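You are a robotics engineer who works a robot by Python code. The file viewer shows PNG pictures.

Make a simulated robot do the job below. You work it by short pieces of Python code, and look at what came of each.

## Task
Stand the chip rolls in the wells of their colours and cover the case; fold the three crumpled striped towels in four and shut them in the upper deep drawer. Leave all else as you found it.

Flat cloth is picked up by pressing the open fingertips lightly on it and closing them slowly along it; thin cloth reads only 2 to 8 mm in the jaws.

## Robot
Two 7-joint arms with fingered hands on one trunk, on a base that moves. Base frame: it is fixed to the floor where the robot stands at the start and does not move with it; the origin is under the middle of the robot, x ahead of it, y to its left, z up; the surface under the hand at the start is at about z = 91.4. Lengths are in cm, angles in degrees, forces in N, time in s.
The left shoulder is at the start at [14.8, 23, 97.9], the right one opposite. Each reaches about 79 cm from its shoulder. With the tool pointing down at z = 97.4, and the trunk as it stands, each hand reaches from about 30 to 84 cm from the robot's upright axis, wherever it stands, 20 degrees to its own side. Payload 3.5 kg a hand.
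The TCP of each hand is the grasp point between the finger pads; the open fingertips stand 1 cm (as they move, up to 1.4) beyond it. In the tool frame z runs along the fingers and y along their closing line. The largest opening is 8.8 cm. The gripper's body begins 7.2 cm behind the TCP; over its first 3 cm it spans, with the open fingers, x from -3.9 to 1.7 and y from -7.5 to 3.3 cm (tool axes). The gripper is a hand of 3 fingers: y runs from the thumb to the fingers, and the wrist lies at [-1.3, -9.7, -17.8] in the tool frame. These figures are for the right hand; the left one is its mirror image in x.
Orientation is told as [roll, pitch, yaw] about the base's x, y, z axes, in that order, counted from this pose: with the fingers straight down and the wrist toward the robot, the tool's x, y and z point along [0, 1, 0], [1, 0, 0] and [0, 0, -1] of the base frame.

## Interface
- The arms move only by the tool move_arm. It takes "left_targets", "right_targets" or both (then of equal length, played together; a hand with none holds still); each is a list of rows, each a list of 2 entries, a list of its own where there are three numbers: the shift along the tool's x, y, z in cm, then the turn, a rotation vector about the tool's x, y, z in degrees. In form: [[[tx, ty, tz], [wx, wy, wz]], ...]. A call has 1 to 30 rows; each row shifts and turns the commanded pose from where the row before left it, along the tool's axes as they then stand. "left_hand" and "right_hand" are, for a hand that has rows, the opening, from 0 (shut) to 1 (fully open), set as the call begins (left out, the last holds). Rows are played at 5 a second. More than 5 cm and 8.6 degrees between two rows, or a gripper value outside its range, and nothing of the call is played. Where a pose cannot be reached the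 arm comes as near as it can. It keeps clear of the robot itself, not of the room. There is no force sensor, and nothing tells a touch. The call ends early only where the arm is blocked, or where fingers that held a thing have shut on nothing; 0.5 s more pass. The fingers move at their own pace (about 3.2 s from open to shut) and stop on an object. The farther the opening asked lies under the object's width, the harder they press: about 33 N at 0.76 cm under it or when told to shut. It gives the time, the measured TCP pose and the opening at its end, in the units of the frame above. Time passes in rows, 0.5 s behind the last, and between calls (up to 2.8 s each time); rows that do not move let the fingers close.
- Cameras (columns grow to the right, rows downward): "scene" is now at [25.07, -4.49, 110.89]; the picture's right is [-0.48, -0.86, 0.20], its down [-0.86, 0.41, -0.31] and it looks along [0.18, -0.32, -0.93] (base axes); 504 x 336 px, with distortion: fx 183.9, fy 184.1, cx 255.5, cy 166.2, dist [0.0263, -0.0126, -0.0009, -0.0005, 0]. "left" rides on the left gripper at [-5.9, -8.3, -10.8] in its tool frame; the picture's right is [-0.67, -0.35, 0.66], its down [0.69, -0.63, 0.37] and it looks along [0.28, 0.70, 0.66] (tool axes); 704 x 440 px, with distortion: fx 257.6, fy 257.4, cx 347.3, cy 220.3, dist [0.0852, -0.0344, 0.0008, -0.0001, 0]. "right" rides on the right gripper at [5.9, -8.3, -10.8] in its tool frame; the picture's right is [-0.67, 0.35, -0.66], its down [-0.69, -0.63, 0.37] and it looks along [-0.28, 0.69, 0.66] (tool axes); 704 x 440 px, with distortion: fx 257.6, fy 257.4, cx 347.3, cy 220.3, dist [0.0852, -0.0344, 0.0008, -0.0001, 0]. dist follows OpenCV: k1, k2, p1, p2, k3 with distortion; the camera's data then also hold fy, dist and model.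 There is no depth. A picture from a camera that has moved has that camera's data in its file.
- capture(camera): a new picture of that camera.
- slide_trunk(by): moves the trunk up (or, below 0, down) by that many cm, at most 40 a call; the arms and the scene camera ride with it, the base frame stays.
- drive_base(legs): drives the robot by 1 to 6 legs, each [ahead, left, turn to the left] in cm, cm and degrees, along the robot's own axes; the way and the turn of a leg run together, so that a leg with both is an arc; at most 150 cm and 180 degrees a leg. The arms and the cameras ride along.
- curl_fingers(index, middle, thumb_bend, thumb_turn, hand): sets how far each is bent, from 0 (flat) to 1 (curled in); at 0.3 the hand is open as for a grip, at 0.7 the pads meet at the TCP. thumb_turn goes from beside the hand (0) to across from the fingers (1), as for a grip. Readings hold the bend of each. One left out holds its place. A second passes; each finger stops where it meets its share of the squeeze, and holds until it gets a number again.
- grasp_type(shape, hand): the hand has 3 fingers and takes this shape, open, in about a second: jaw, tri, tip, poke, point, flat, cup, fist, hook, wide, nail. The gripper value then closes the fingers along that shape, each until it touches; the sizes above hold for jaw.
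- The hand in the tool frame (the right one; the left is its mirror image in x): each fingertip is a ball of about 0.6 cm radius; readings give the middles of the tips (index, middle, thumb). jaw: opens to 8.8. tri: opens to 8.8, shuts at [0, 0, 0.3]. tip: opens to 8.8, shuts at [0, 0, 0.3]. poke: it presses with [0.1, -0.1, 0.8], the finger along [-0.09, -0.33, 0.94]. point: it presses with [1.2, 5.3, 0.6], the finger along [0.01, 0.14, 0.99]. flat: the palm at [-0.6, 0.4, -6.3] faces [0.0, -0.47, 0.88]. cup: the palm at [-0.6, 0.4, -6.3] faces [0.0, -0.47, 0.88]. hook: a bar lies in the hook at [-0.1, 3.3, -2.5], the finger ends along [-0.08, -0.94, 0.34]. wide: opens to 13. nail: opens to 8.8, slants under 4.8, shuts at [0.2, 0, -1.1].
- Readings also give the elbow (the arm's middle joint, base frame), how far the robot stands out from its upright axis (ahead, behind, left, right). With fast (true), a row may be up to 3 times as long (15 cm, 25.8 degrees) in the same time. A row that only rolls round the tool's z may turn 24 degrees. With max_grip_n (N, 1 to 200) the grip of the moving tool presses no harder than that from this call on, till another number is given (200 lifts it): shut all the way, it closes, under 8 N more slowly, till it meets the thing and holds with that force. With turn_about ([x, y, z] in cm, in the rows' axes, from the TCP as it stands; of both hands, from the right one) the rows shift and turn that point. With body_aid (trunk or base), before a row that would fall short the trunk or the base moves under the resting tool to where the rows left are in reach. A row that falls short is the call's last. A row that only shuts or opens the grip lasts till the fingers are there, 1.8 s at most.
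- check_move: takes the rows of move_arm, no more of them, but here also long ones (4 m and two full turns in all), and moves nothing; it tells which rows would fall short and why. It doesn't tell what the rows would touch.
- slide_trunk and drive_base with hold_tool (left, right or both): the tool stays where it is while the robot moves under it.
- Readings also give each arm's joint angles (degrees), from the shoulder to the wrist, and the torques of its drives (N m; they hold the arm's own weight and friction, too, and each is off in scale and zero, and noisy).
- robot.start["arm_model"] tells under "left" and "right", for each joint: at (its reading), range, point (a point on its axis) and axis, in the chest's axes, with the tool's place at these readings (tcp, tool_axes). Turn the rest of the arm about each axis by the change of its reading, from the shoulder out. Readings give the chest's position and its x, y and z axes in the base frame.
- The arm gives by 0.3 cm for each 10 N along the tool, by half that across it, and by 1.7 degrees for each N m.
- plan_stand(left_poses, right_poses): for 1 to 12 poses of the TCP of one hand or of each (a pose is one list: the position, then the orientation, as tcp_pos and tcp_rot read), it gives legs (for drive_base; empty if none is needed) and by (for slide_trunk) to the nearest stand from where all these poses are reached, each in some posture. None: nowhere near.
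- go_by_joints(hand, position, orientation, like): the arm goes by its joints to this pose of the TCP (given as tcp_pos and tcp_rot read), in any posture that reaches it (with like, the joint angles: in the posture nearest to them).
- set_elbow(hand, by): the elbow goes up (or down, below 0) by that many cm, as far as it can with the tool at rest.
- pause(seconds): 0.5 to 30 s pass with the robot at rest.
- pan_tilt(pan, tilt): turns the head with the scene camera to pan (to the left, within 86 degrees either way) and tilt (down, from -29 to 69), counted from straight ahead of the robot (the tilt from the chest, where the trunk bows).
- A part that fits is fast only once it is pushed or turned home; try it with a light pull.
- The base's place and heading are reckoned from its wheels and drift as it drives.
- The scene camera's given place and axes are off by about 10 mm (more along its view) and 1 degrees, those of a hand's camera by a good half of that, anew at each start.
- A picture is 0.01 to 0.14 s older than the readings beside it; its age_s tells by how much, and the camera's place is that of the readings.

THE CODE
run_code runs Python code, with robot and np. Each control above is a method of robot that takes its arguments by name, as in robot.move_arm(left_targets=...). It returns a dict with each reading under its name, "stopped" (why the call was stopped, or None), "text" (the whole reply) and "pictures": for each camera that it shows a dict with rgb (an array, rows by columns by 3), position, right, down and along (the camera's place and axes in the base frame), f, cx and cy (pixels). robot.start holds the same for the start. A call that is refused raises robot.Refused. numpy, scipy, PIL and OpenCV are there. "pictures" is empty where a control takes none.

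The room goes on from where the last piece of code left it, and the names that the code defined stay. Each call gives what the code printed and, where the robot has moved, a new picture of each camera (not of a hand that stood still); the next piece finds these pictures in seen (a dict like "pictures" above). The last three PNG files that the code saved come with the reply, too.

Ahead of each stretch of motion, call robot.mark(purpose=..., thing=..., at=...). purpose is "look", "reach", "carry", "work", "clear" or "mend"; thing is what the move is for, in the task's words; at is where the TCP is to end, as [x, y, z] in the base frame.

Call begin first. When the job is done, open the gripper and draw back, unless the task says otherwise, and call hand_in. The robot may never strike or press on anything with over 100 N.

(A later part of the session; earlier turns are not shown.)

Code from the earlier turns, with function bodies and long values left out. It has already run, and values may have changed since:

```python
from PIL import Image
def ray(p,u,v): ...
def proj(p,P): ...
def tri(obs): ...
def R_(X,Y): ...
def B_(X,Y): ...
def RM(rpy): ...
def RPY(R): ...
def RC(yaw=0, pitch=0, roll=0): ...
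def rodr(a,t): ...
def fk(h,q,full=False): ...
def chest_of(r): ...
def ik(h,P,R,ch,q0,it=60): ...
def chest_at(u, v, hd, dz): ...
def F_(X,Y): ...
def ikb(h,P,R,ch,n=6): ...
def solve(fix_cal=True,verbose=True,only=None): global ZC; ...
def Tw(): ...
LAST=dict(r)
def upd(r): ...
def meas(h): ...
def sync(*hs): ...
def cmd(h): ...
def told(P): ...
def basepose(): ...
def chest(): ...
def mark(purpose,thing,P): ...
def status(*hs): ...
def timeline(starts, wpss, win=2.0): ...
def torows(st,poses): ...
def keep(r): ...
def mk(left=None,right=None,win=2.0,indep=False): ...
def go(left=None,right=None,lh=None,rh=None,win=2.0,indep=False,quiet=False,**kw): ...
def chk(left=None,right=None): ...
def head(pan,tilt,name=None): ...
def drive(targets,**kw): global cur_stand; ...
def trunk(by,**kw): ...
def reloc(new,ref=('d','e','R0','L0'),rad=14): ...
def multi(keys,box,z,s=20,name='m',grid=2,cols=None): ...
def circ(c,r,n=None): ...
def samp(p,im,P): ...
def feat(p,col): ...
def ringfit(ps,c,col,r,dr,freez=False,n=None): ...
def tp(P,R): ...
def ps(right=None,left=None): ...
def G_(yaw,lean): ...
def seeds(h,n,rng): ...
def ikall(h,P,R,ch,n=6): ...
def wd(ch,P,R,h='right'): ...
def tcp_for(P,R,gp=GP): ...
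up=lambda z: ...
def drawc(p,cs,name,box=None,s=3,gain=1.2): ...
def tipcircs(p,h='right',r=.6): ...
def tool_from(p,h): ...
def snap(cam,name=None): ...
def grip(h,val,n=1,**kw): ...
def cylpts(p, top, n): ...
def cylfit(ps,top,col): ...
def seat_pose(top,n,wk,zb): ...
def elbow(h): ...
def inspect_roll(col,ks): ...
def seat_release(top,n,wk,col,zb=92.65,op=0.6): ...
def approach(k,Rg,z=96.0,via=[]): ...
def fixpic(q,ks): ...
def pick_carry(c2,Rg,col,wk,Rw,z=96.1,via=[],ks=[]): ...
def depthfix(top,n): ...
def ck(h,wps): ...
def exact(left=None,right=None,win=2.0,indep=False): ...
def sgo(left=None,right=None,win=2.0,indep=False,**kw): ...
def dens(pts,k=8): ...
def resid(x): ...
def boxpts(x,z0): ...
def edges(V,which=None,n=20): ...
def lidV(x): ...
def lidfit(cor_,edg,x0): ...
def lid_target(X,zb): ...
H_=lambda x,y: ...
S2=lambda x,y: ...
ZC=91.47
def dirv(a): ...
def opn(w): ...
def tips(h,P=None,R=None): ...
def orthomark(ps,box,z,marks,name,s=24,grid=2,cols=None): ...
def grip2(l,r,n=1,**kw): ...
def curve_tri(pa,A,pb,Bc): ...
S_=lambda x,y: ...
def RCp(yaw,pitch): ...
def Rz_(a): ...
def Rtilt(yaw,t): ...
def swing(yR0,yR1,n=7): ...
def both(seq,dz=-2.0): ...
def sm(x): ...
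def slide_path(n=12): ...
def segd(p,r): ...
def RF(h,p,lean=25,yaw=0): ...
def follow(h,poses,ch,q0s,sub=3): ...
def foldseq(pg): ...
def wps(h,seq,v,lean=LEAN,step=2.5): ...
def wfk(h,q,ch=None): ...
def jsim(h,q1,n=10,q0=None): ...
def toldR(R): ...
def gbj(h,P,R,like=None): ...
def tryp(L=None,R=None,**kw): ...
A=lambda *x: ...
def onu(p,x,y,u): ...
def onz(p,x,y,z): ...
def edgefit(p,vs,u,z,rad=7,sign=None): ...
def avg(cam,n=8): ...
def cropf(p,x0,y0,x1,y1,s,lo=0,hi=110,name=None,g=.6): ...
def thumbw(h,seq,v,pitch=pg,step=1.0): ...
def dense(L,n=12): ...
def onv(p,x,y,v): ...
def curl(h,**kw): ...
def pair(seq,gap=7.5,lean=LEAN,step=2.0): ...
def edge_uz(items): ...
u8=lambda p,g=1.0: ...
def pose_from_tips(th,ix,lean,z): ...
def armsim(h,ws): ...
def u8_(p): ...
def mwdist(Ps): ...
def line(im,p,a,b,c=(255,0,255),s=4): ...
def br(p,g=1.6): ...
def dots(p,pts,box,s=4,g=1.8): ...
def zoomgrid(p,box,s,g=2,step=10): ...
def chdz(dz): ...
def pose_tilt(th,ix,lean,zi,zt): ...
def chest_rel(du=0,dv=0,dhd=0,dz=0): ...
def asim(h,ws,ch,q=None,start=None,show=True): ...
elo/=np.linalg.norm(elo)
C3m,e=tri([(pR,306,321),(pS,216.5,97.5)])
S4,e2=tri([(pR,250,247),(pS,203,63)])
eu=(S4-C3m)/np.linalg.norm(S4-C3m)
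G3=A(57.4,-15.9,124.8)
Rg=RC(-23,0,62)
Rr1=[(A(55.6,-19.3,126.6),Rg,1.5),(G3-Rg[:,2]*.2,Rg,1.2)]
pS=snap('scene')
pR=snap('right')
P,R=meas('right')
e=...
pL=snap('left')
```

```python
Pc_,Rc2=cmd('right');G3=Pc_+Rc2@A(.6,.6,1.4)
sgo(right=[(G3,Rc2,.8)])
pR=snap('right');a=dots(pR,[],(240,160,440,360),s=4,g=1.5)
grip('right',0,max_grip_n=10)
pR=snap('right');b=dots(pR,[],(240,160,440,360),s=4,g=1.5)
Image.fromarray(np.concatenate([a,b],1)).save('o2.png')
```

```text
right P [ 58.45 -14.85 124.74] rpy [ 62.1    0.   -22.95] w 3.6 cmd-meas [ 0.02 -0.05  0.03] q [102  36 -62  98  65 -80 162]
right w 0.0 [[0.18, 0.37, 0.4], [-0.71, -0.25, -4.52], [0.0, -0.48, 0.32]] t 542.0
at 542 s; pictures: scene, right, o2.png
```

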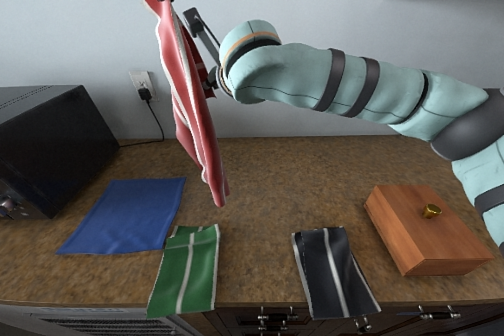

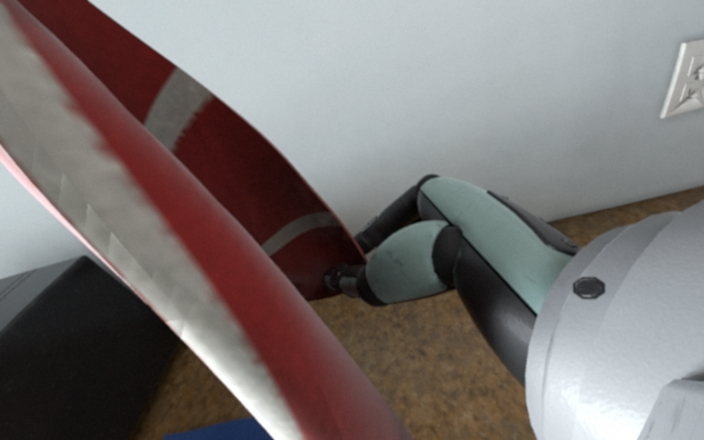

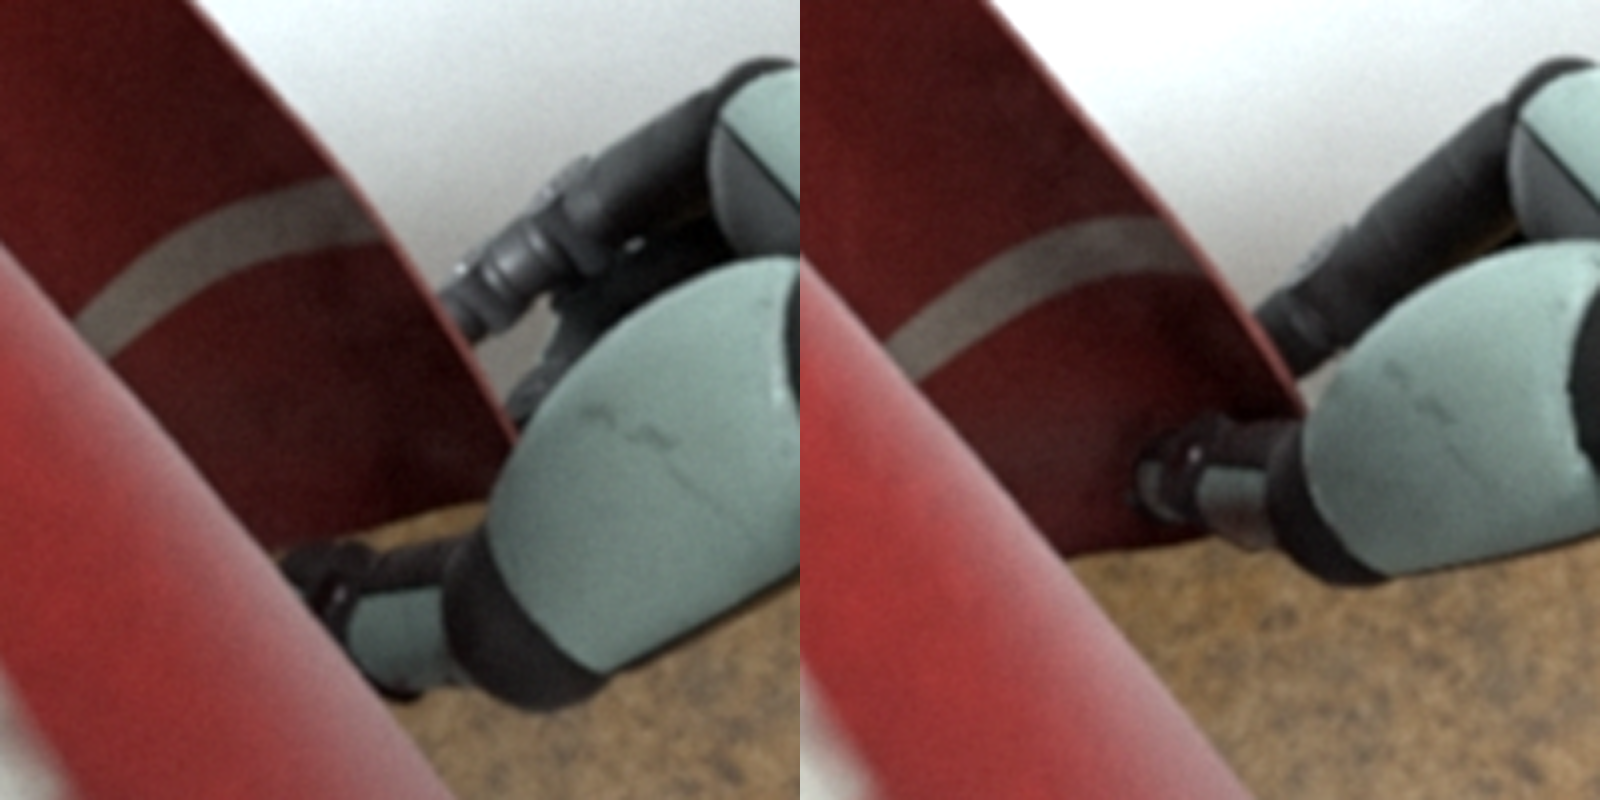

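```python
Lr=[(A(52,-14,138.5),RC(-50,0,40),2.2),(A(51.5,-13.5,135.5),RC(-50,-5,25),2.2)]
Rr1=[(A(62,-20.5,129),RC(8,0,35),2.2),(A(62.3,-26.4,135.5),RC(40,0,-12),2.2)]
asim('left',Lr,chest());asim('right',Rr1,chest())
mark('work','red striped towel, spread by two corners',Rr1[-1][0])
sgo(left=Lr,right=Rr1)
upd(robot.pause(seconds=1.0))
print(LAST['left_fingertips'],LAST['right_fingertips'])
```

```text
left [ 129.   60.  -66.   92.  118. -105.   33.] el [ 29.  10. 139.] wr [ 38. -13. 153.] 0.0
  left [122.  65. -63.  94. 124. -97.  36.] el [ 28.  13. 137.] wr [ 39.  -9. 151.] 0.01
  right [109.  35. -56.  63. 111. -80.  82.] el [ 37. -52. 130.] wr [ 54. -33. 143.] 0.01
  right [ 127.   22.  -55.   29.  115. -106.   27.] el [ 34. -43. 137.] wr [ 53. -31. 153.] 0.01
left P [ 51.49 -13.37 135.45] rpy [ 25.    -4.9  -49.85] w 0.82 cmd-meas [ 0.01 -0.13  0.05] q [122  66 -63  95 124 -98  36]
right P [ 62.33 -26.23 135.5 ] rpy [-12.     0.2   39.75] w 0.0 cmd-meas [-0.03 -0.17  0.  ] q [ 127   23  -54   31  114 -107   29]
[[-0.2, 0.75, 0.18], [0.72, -0.22, -4.99], [0.0, -0.49, 0.15]] [[0.18, 0.37, 0.4], [-0.73, -0.19, -4.89], [-0.23, -0.29, 0.17]]
at 547 s; pictures: scene, right, left
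```

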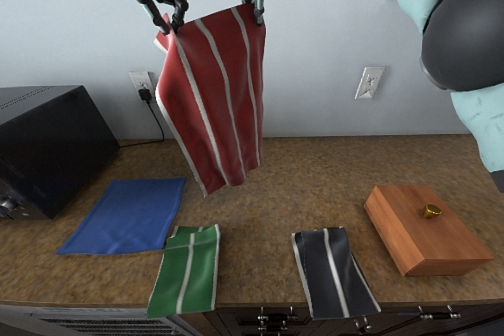

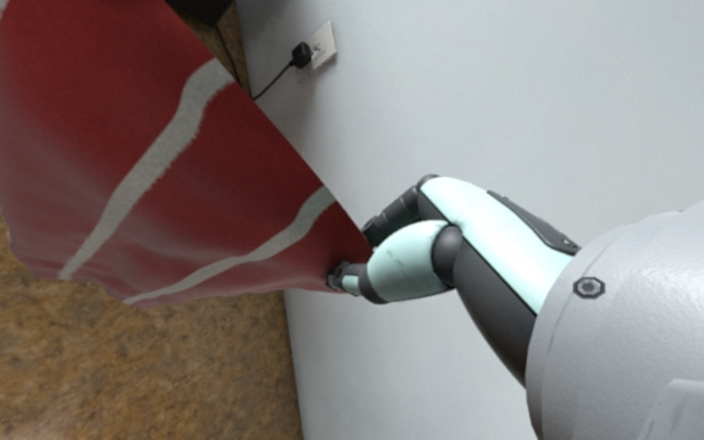

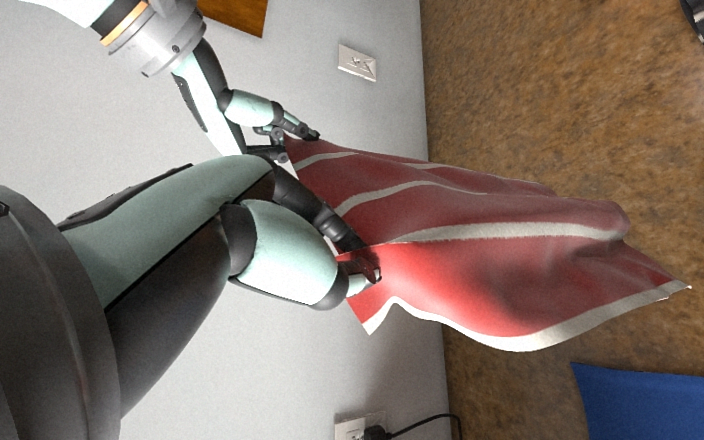

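```python
pS=snap('scene');pL=snap('left');pR=snap('right')
Image.fromarray(zoomgrid(pS,(140,0,290,210),5,g=1.3)).save('o1.png')
Image.fromarray(zoomgrid(pL,(270,100,704,380),3,g=1.0,step=20)).save('o2.png')
Image.fromarray(zoomgrid(pR,(0,150,400,340),3,g=1.4,step=20)).save('o3.png')
```

```text
at 548 s; pictures: o1.png, o2.png, o3.png
```

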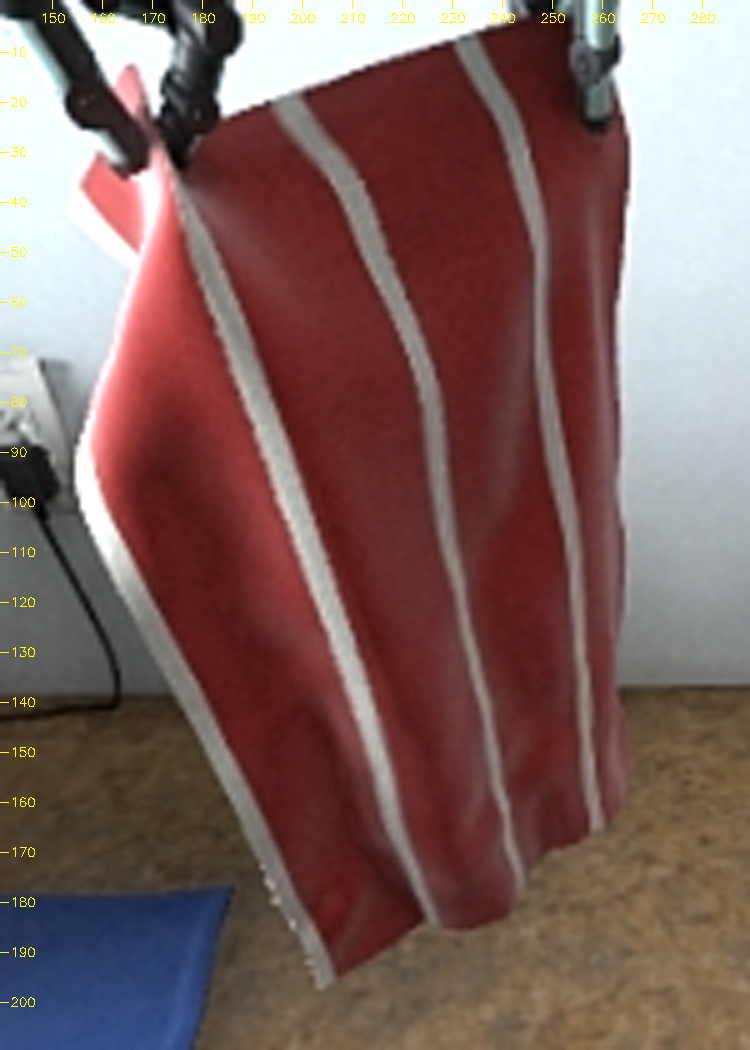

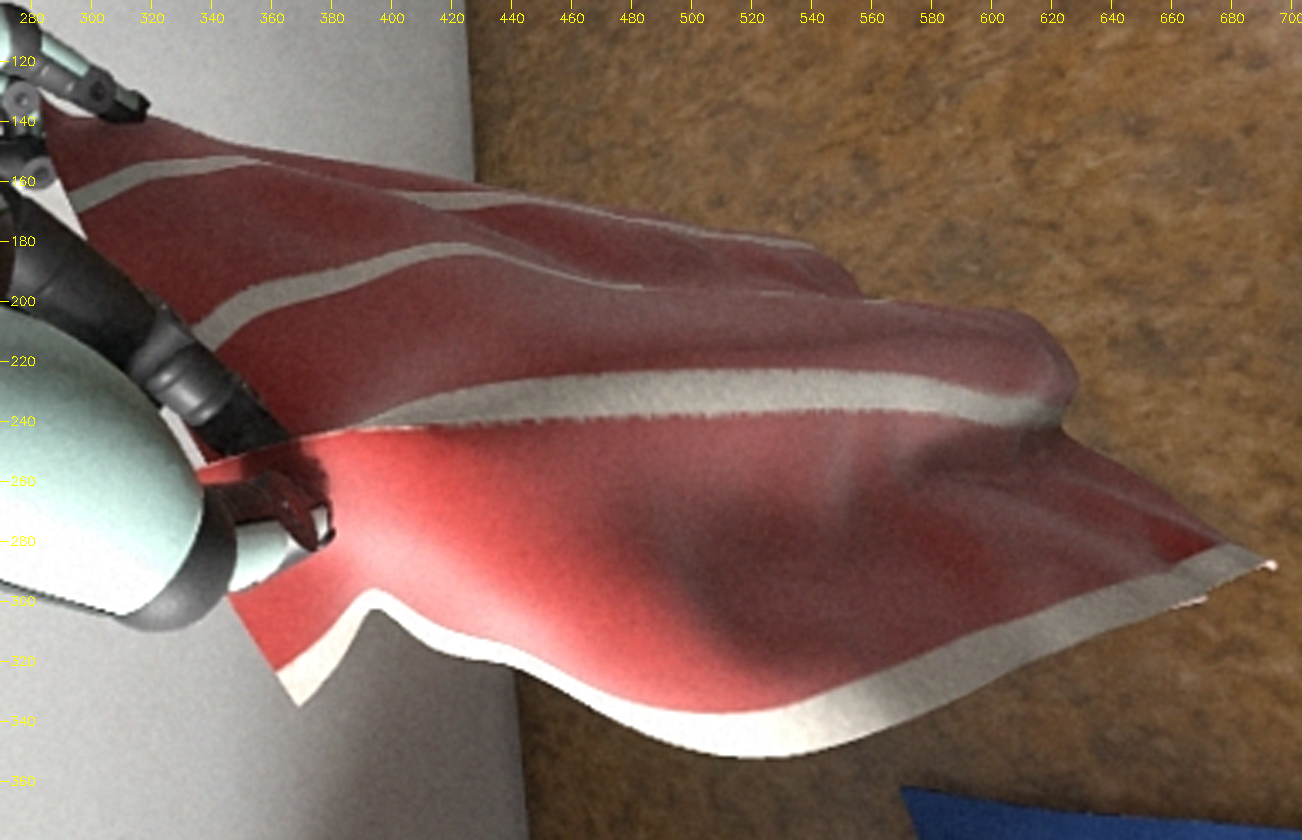

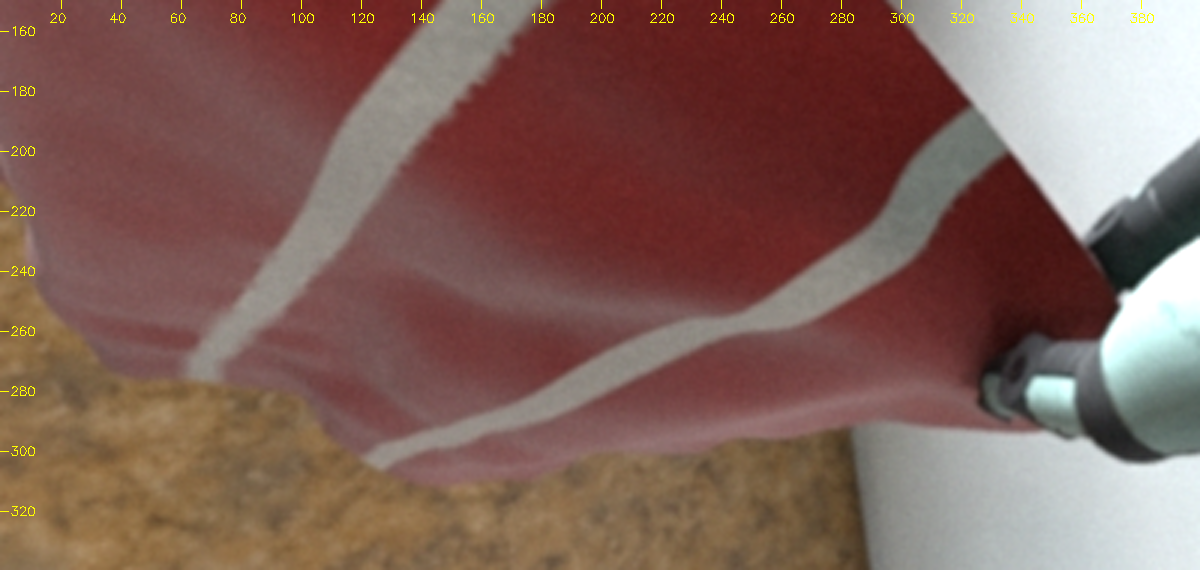

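```python
Pl,_=meas('left');Pr,_=meas('right');e_=(Pr-Pl)/np.linalg.norm(Pr-Pl);n_=np.cross([0,0,1],e_)
for n,o in[('E2',[(pL,694,288),(pS,204,197)]),('s2b',[(pL,622,238),(pS,226,185)]),('s3b',[(pR,67,276),(pS,243.5,177)]),('s4b',[(pR,124,304),(pS,259,165.5)]),('E1',[(pL,369,335),(pS,153,41)]),('s3t',[(pL,338,212),(pS,197,19)]),('s4t',[(pL,294,166),(pS,233,8),(pR,330,192)])]:
    X,e=tri(o);print(n,X,np.round(e,2),'along',round((X-Pl)@e_,1),'normal',round((X-Pl)@n_,1))
print(np.linalg.norm(Pr-Pl))
```

```text
E2 [ 48.78 -11.98 100.34] [0.02 0.02] along -3.0 normal -1.1
s2b [ 53.22 -17.35 100.24] [0.18 0.18] along 4.0 normal -1.2
s3b [ 55.61 -22.02 100.83] [0.01 0.01] along 9.1 normal -2.4
s4b [ 60.33 -26.52 101.06] [0.01 0.01] along 15.6 normal -1.7
E1 [ 54.5   -9.15 133.53] [0.03 0.03] along -1.3 normal 5.1
s3t [ 54.12 -17.01 136.12] [0.18 0.18] along 4.4 normal -0.3
s4t [ 60.27 -22.17 137.51] [0.13 0.15 0.17] along 12.4 normal 1.0
16.937316505551582
at 548 s; pictures: none, as the robot has not moved
```

```python
AZ=5;V0=-16.8
def layway(seq,yr=78,gap=16.8):
    # (s,h,du,lean of left,roll of right,step)
    L=[];R=[]
    for s,h,du,ll,rr,st in seq:
        c=A(38,V0,ZC+h)+s*dirv(AZ-90)+du*dirv(AZ)
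        L.append((c-gap/2*dirv(AZ),RC(AZ,0,ll),st));R.append((c+gap/2*dirv(AZ),RC(yr,0,rr),st))
    return L,R
seq=[(-10,39,0,20,-15,3),(-5,36,0,15,-15,2.5),(-2.5,34.3,0,12,-15,2.5),(4.5,30.2,.6,8,-15,2.5),(10,26.3,1.2,5,-15,2.5),(15.5,21,1.8,5,-15,2.5),(20,15.7,2.5,5,-15,2.5),(13.4,15,3,8,-15,2.5),(6.2,10.3,3.6,10,-12,2.5),(2.6,5.1,4,10,-10,2),(2,1.2,4.2,8,-8,1.5)]
Lw,Rw=layway(seq)
u0,v0,h0=basepose()
for U,V,H,dz in[(-8,-32,30,0),(-8,-30,20,0),(-6,-34,35,0),(-8,-32,30,5)]:
    ch=chest_rel(U-u0,V-v0,H-h0,dz);ch=(ch[0]+Rz_(H)@A(-1.3,0,0),ch[1]);print((U,V,H,dz))
    for h,ws in[('left',Lw),('right',Rw)]:
        P,R=meas(h);st=(A(U,V,dz)+Rz_(H-h0)@(P-A(u0,v0,0)),Rz_(H-h0)@R)
        q,w=asim(h,ws,ch,start=st,show=(U,V,H,dz)==(-8,-32,30,0));print(h,round(w,2),[round(wd(ch,*x[:2],h)) for x in ws],np.round(st[0]))
```

```text
(-8, -32, 30, 0)
  left [ 139.   49.  -80.   95.  129. -108.   80.] el [ -0.   7. 142.] wr [ 20. -13. 148.] 0.0
  left [ 139.   44.  -80.   98.  127. -103.   87.] el [  2.   5. 142.] wr [ 20. -17. 145.] 0.01
  left [ 138.   42.  -80.   99.  126. -100.   91.] el [  3.   5. 141.] wr [ 20. -18. 143.] 0.0
  left [138.  32. -81.  98. 121. -94.  99.] el [  6.   1. 140.] wr [ 21. -24. 139.] 0.01
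  left [137.  23. -82.  94. 116. -90. 105.] el [  9.  -3. 139.] wr [ 22. -29. 136.] 0.01
  left [136.  11. -84.  88. 111. -87. 110.] el [ 11.  -8. 136.] wr [ 23. -34. 130.] 0.01
  left [134.  -1. -87.  80. 107. -84. 112.] el [ 13. -13. 133.] wr [ 24. -38. 125.] 0.01
  left [131.   9. -90.  90. 104. -84. 111.] el [ 13.  -8. 133.] wr [ 24. -33. 124.] 0.01
  left [125.  16. -96.  99.  94. -80. 113.] el [ 13.  -3. 131.] wr [ 24. -26. 120.] 0.02
  left [ 118.   18. -101.  102.   84.  -77.  114.] el [ 13.   0. 128.] wr [ 24. -22. 114.] 0.01
  left [ 113.   18. -103.  101.   76.  -74.  116.] el [ 14.   1. 125.] wr [ 24. -21. 110.] 0.01
left 0.02 [44, 43, 42, 43, 44, 46, 49, 46, 43, 42, 42] [ 28.   3. 135.]
  right [ 116.   37.  -52.   58.  114. -104.   28.] el [ 34. -38. 132.] wr [ 40. -15. 148.] 0.02
  right [ 109.   48.  -51.   75.  115. -103.   33.] el [ 37. -44. 130.] wr [ 41. -20. 145.] 0.01
  right [ 105.   53.  -50.   83.  116. -102.   34.] el [ 38. -47. 129.] wr [ 41. -22. 143.] 0.0
  right [ 94.  65. -46.  96. 116. -98.  31.] el [ 38. -54. 126.] wr [ 42. -29. 139.] 0.02
  right [ 83.  75. -42. 104. 115. -91.  25.] el [ 37. -60. 123.] wr [ 43. -35. 135.] 0.02
  right [ 68.  84. -37. 110. 113. -80.  15.] el [ 34. -66. 122.] wr [ 44. -40. 130.] 0.02
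  right [ 53.  91. -34. 112. 111. -67.   3.] el [ 31. -69. 121.] wr [ 45. -45. 125.] 0.02
  right [ 63.  78. -39. 109. 102. -74.  14.] el [ 35. -64. 118.] wr [ 45. -38. 124.] 0.02
  right [ 66.  64. -46. 101.  94. -74.  19.] el [ 38. -58. 115.] wr [ 46. -31. 119.] 0.02
  right [ 65.  55. -48.  94.  87. -71.  17.] el [ 38. -55. 111.] wr [ 47. -27. 114.] 0.01
  right [ 62.  52. -49.  90.  85. -67.  14.] el [ 37. -54. 109.] wr [ 48. -27. 110.] 0.01
right 0.03 [54, 50, 48, 43, 41, 38, 38, 39, 42, 45, 46] [ 44.  -3. 136.]
(-8, -30, 20, 0)
left 0.02 [41, 40, 40, 41, 42, 45, 48, 44, 40, 39, 40] [ 34.  -2. 135.]
right 0.03 [57, 53, 51, 46, 44, 42, 41, 42, 45, 48, 50] [ 48. -10. 136.]
(-6, -34, 35, 0)
left 0.02 [44, 42, 42, 42, 43, 45, 47, 44, 42, 41, 42] [ 27.   4. 135.]
right 0.03 [53, 48, 46, 41, 38, 35, 34, 36, 39, 42, 44] [ 43.  -0. 136.]
(-8, -32, 30, 5)
left 0.02 [42, 41, 41, 42, 44, 46, 50, 47, 44, 44, 45] [ 28.   3. 140.]
right 0.03 [53, 49, 47, 43, 41, 39, 39, 41, 45, 48, 50] [ 44.  -3. 141.]
at 548 s; pictures: none, as the robot has not moved
```

```python
mark('carry','red striped towel',Rw[0][0])
drive([(-9,-31,22)])
head(-18,42,'rs3');reloc(['rs3'],ref=('d','g','p','r','Sg','red0','rs1','rs2'));sync();status('left','right')
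Lw,Rw=layway(seq)
print(exact(Lw[:7],Rw[:7]));print(LAST['left_fingertips'],LAST['right_fingertips'])
```

```text
[[-11.823267490790737, -4.704748264902174, 21.653028624810403]] -> [ -8.1  -32.65  21.65]
{10: array([ -0.17,   0.51, -17.46])}
{('rs3', 'd'): (67, 0.08), ('rs3', 'g'): (63, 0.06), ('rs3', 'p'): (72, 0.04), ('rs3', 'r'): (78, 0.04), ('rs3', 'Sg'): (126, 0.05), ('rs3', 'red0'): (81, 0.11), ('rs3', 'rs1'): (80, 0.04), ('rs3', 'rs2'): (101, 0.04)}
base [ -8.   -32.58  21.34]
left P [ 32.72  -3.11 135.46] rpy [ 25.1   -4.9  -28.36] w 0.77 cmd-meas [0. 0. 0.] q [122  66 -63  95 124 -98  36]
right P [ 47.56 -11.17 135.5 ] rpy [-11.9    0.2   61.14] w 0.0 cmd-meas [0. 0. 0.] q [ 127   23  -54   31  114 -107   29]
True
[[-0.2, 0.75, 0.18], [0.72, -0.22, -4.99], [0.0, -0.49, 0.15]] [[0.18, 0.37, 0.4], [-0.73, -0.19, -4.89], [-0.26, -0.31, 0.23]]
at 553 s; pictures: scene, right, left
```

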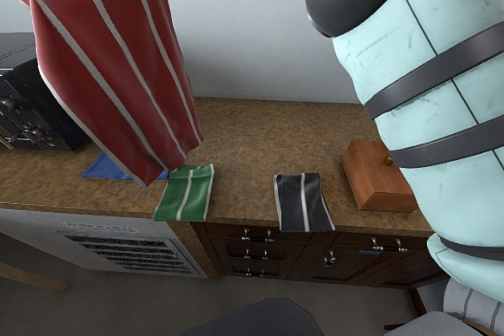

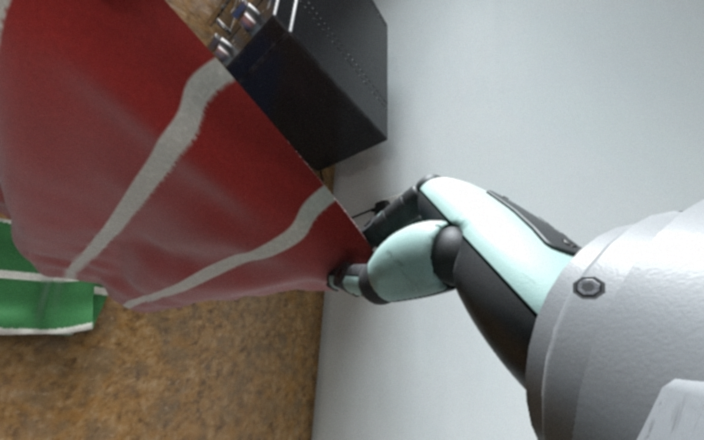

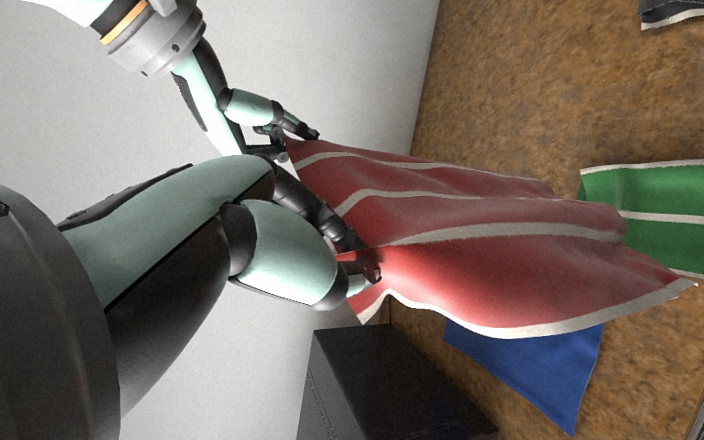

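```python
mark('work','red striped towel, first fold',Rw[-1][0])
L0_,R0_=layway([(-7.5,39,0,20,-15,2.0)])
sgo(left=L0_,right=R0_)
pS=snap('scene');pL=snap('left');pR=snap('right')
Image.fromarray(zoomgrid(pS,(100,100,300,250),5,g=1.3)).save('o1.png')
```

```text
left P [ 29.02 -10.14 130.46] rpy [20.    0.    5.04] w 0.76 cmd-meas [-0.04  0.08  0.01] q [ 141   55  -84  102  133 -111   88]
right P [ 45.74  -8.71 130.41] rpy [-15.2    0.1   78.04] w 0.0 cmd-meas [-0.03  0.11  0.06] q [ 117   26  -51   49  113 -101   21]
at 555 s; pictures: scene, right, left, o1.png
```

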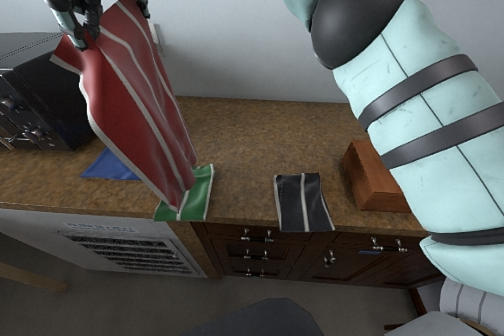

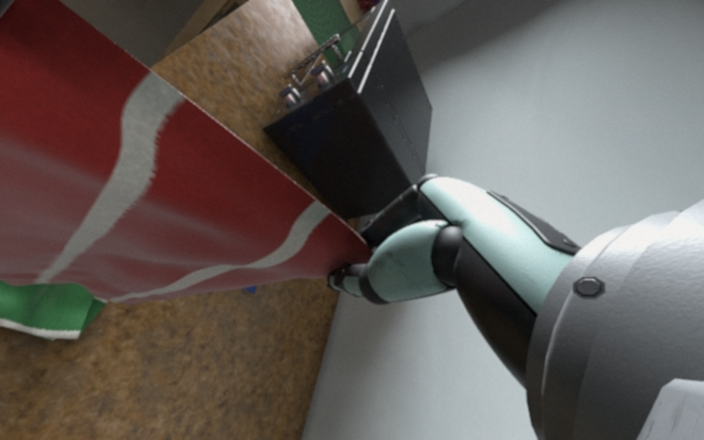

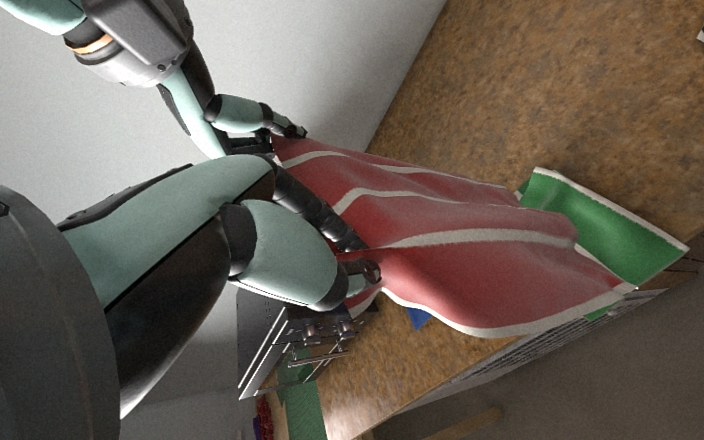

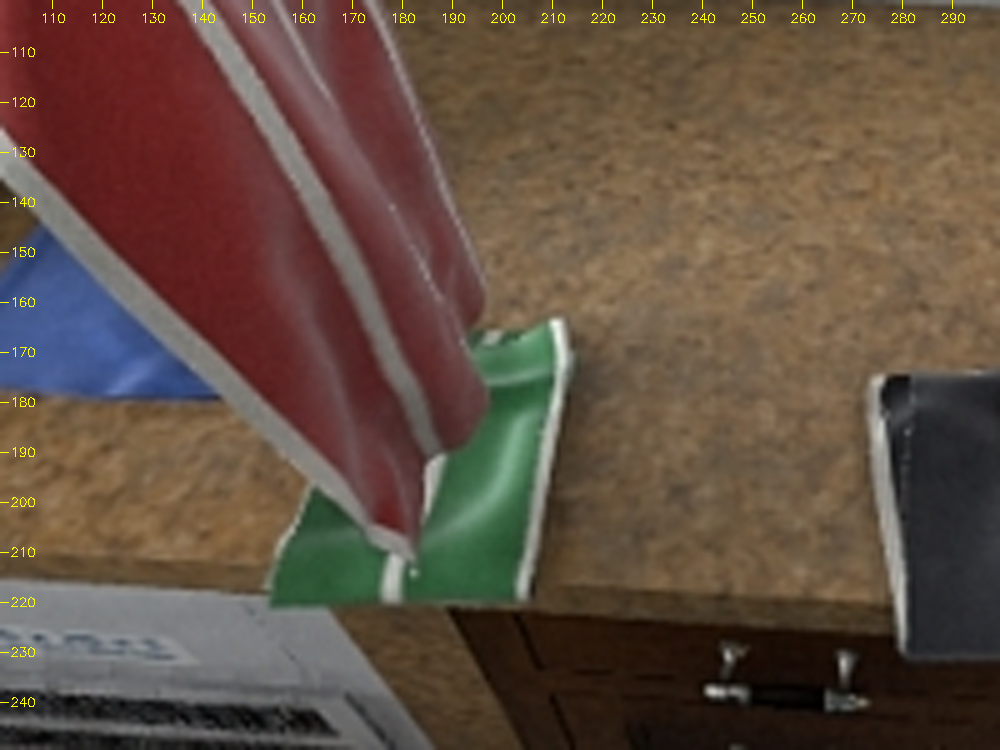

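```python
pS=snap('scene');pL=snap('left')
Image.fromarray(zoomgrid(pL,(480,150,704,360),4,g=1.1,step=20)).save('o2.png')
print(tri([(pL,638,288),(pS,182.5,214.5)]),tri([(pL,575,244),(pS,186.5,190.5)]))
print(LAST['right_fingertips'],LAST['left_fingertips'])
```

```text
(array([ 26.15, -11.81,  95.07]), [0.4627083243652499, 0.4627083243652605]) (array([ 33.01, -10.95,  95.47]), [0.1987323327639316, 0.19873233276392904])
[[0.28, 0.33, 0.33], [-0.73, -0.19, -4.89], [-0.26, -0.31, 0.23]] [[-0.2, 0.75, 0.18], [0.72, -0.22, -4.99], [0.0, -0.49, 0.15]]
at 556 s; pictures: o2.png
```

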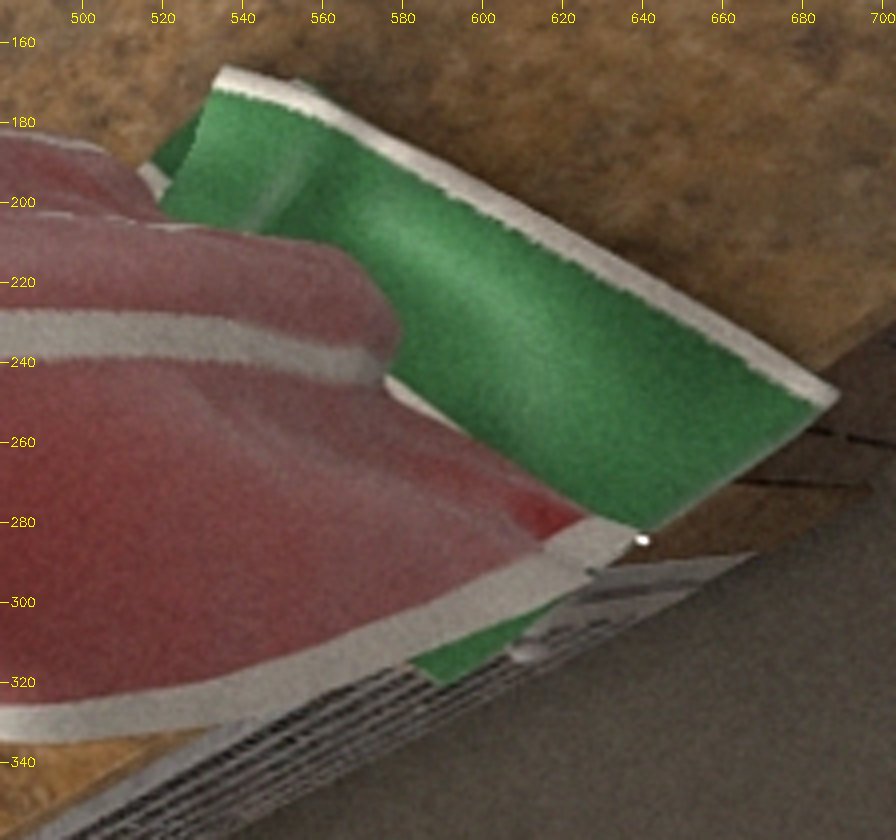

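```python
s1=[(-5.2,36.4,.6,15,-15,2.0),(-2.2,34.6,1.0,12,-15,2.2),(4.0,30.8,1.4,8,-15,2.5),(9,27.0,1.8,5,-15,2.5)]
L1,R1=layway(s1)
sgo(left=L1,right=R1)
pS=avg('scene',3);pL=snap('left')
orthomark([br(pS,1.3),br(pL,1.1)],(20,58,-42,0),91.9,[],'o1',s=16,grid=2)
print(LAST['right_fingertips'],LAST['left_fingertips'])
```

```text
left P [ 32.27 -26.51 118.47] rpy [5.   0.1  4.94] w 0.76 cmd-meas [-0.06  0.17  0.  ] q [134  33 -85 103 118 -91 110]
right P [ 48.9  -25.02 118.46] rpy [-15.1   -0.    78.04] w 0.0 cmd-meas [0.04 0.14 0.01] q [ 89  57 -46  93 112 -94  23]
[[0.28, 0.33, 0.33], [-0.73, -0.19, -4.89], [-0.26, -0.31, 0.23]] [[-0.2, 0.75, 0.18], [0.72, -0.22, -4.99], [0.0, -0.49, 0.15]]
at 559 s; pictures: scene, right, left, o1.png
```

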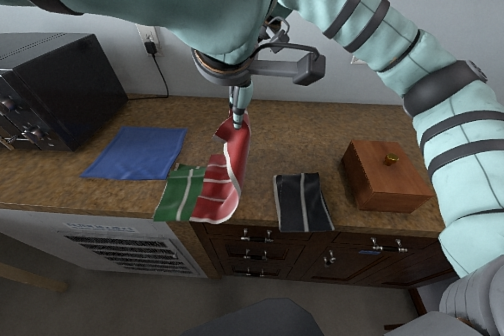

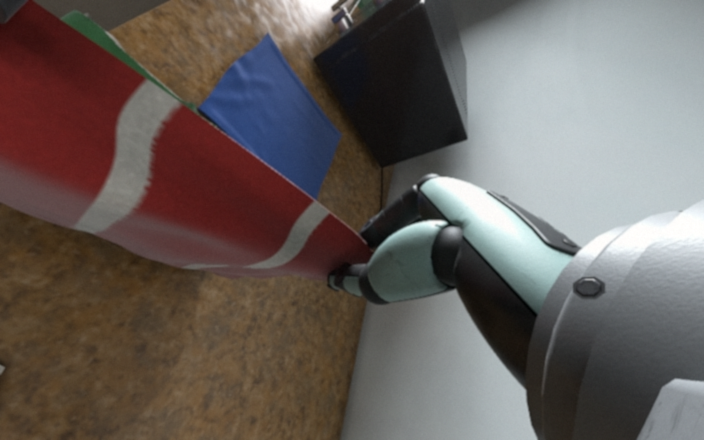

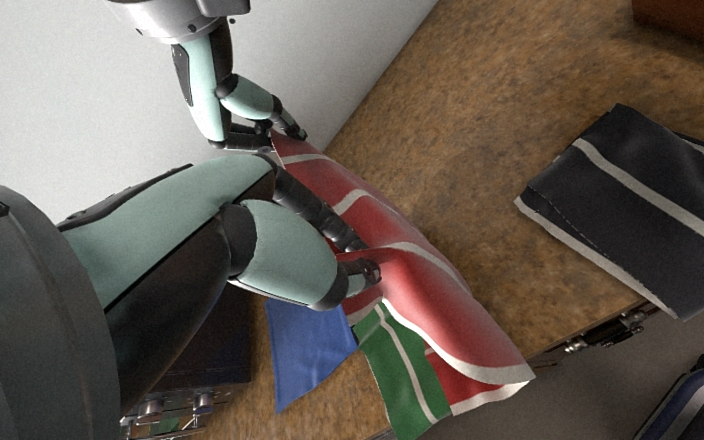

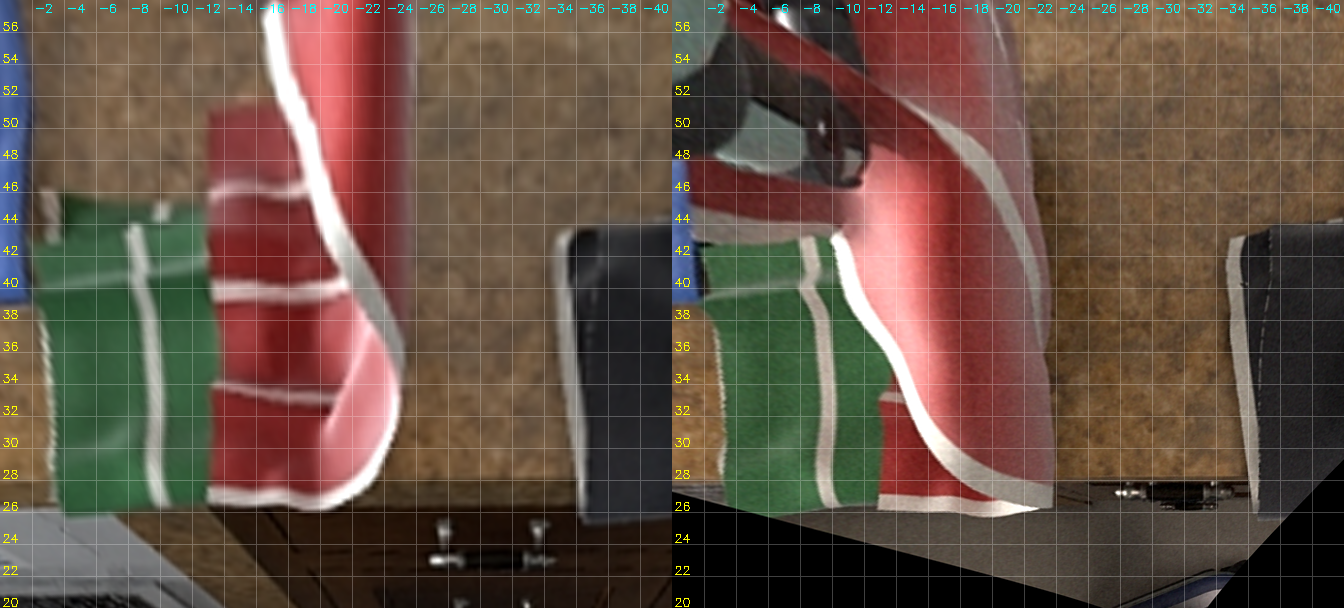

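```python
L1,R1=layway([(15,26.6,2.2,5,-15,1.8)])
sgo(left=L1,right=R1)
pS=avg('scene',3);pL=snap('left')
orthomark([br(pS,1.3),br(pL,1.1)],(20,58,-42,0),91.9,[],'o1',s=16,grid=2)
```

```text
left P [ 33.2  -32.49 118.08] rpy [5.   0.1  4.94] w 0.76 cmd-meas [-0.07  0.21 -0.01] q [137  22 -84  93 120 -92 111]
right P [ 49.84 -30.95 118.01] rpy [-15.1   -0.    78.04] w 0.0 cmd-meas [0.02 0.13 0.06] q [ 83  66 -42  97 116 -93  17]
at 562 s; pictures: scene, right, left, o1.png
```

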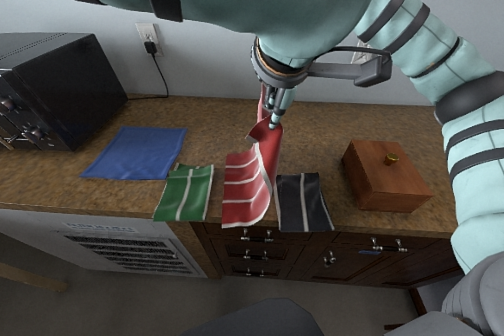

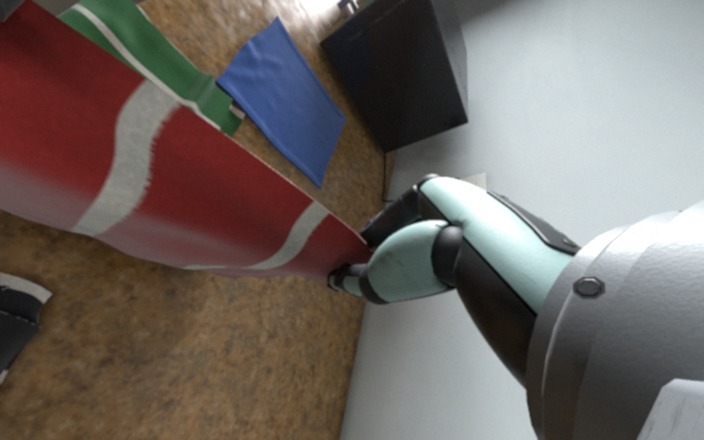

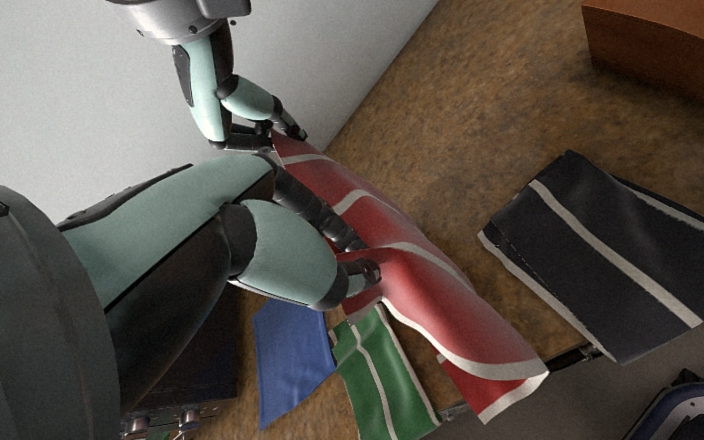

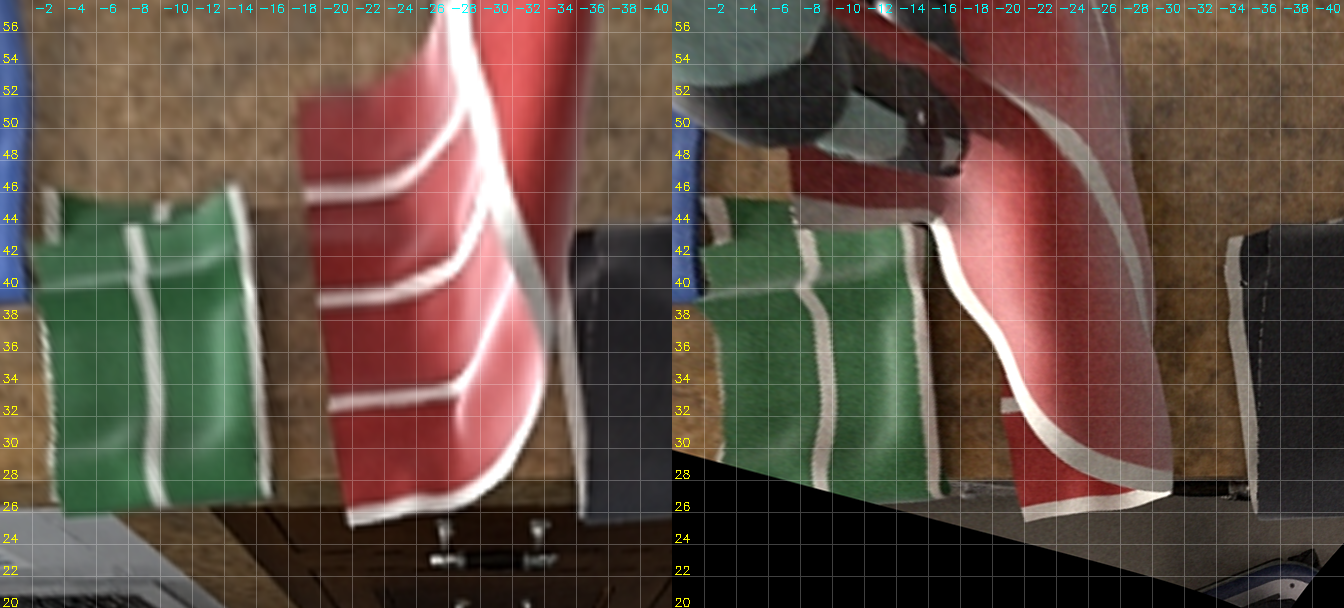

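```python
AZ=7;V0=-20.28
s2=[(15,22.6,2.5,5,-15,2.2),(17.6,18.6,2.9,5,-15,2.2),(18.4,15.6,3.2,5,-15,2.0),(13,14.4,3.5,8,-15,2.4),(6.6,10,3.7,10,-12,2.4),(3.0,5.2,3.7,10,-10,1.8)]
L1,R1=layway(s2)
sgo(left=L1,right=R1)
print(LAST['right_fingertips'],LAST['left_fingertips'])
pS=avg('scene',3);pL=snap('left');pR=snap('right')
orthomark([br(pS,1.3),br(pL,1.1),br(pR,1.3)],(20,58,-44,-10),91.9,[],'o1',s=16,grid=2)
```

```text
left P [ 33.72 -23.89  96.69] rpy [10.    0.1   6.94] w 0.76 cmd-meas [-0.02  0.06 -0.02] q [107  22 -93 107  87 -97 126]
right P [ 50.39 -21.88  96.62] rpy [-10.2   -0.    77.94] w 0.0 cmd-meas [-0.02  0.1   0.05] q [ 66  46 -49  90  88 -73  12]
[[0.28, 0.33, 0.33], [-0.73, -0.19, -4.89], [-0.26, -0.31, 0.23]] [[-0.2, 0.75, 0.18], [0.72, -0.22, -4.99], [0.0, -0.49, 0.15]]
at 566 s; pictures: scene, right, left, o1.png
```

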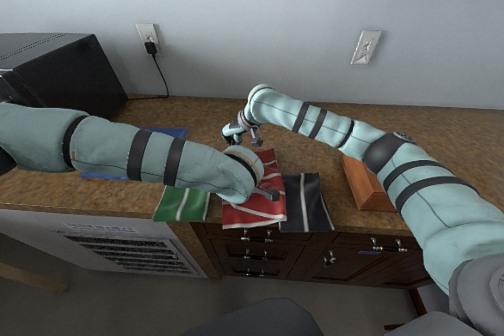

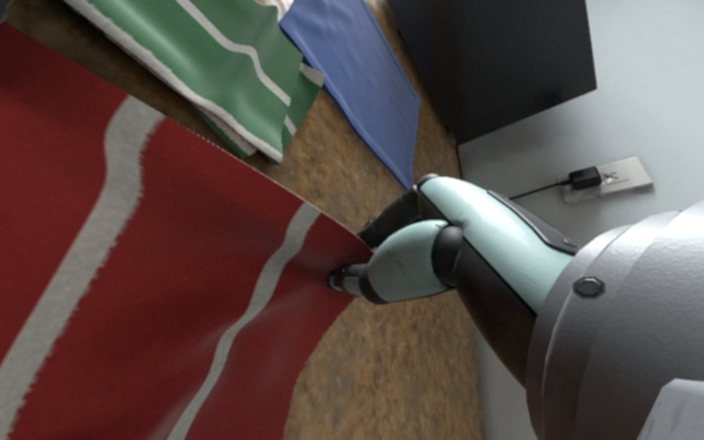

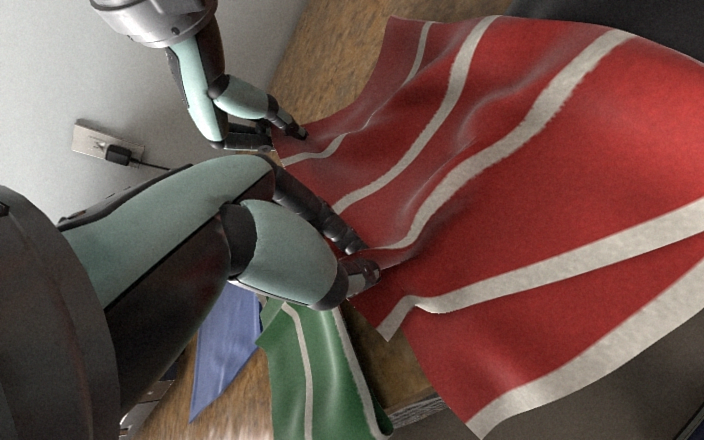

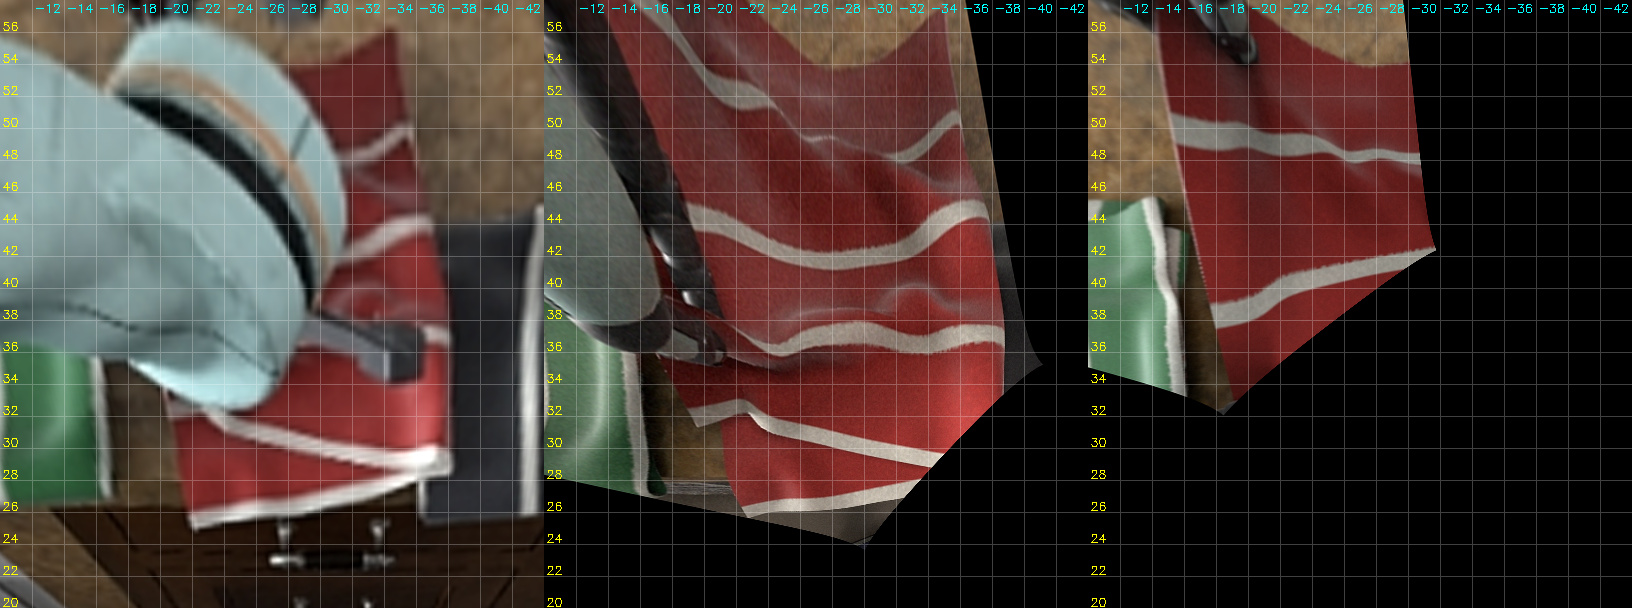

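```python
L1,R1=layway([(2.2,2.4,3.6,8,-8,1.4),(2.1,0.88,3.6,5,-6,.8)])
sgo(left=L1,right=R1)
print(tips('left'),tips('right'))
pS=avg('scene',3);pL=snap('left');pR=snap('right')
orthomark([br(pS,1.3),br(pL,1.1),br(pR,1.3)],(20,58,-44,-10),91.9,[],'o1',s=16,grid=2)
```

```text
left P [ 33.5  -23.05  92.62] rpy [ 5.   -0.3   6.74] w 0.77 cmd-meas [-0.01  0.1  -0.27] q [ 99  24 -95 108  76 -91 127]
right P [ 50.08 -21.    92.56] rpy [-6.1  -0.4  77.94] w 0.0 cmd-meas [ 0.08  0.09 -0.21] q [ 63  42 -49  84  88 -69   8]
[[ 34.27 -23.14  92.43]
 [ 33.23 -22.79  97.65]
 [ 33.02 -23.09  92.47]] [[ 49.91 -20.62  92.2 ]
 [ 50.24 -21.26  97.5 ]
 [ 50.3  -21.36  92.36]]
at 568 s; pictures: scene, right, left, o1.png
```

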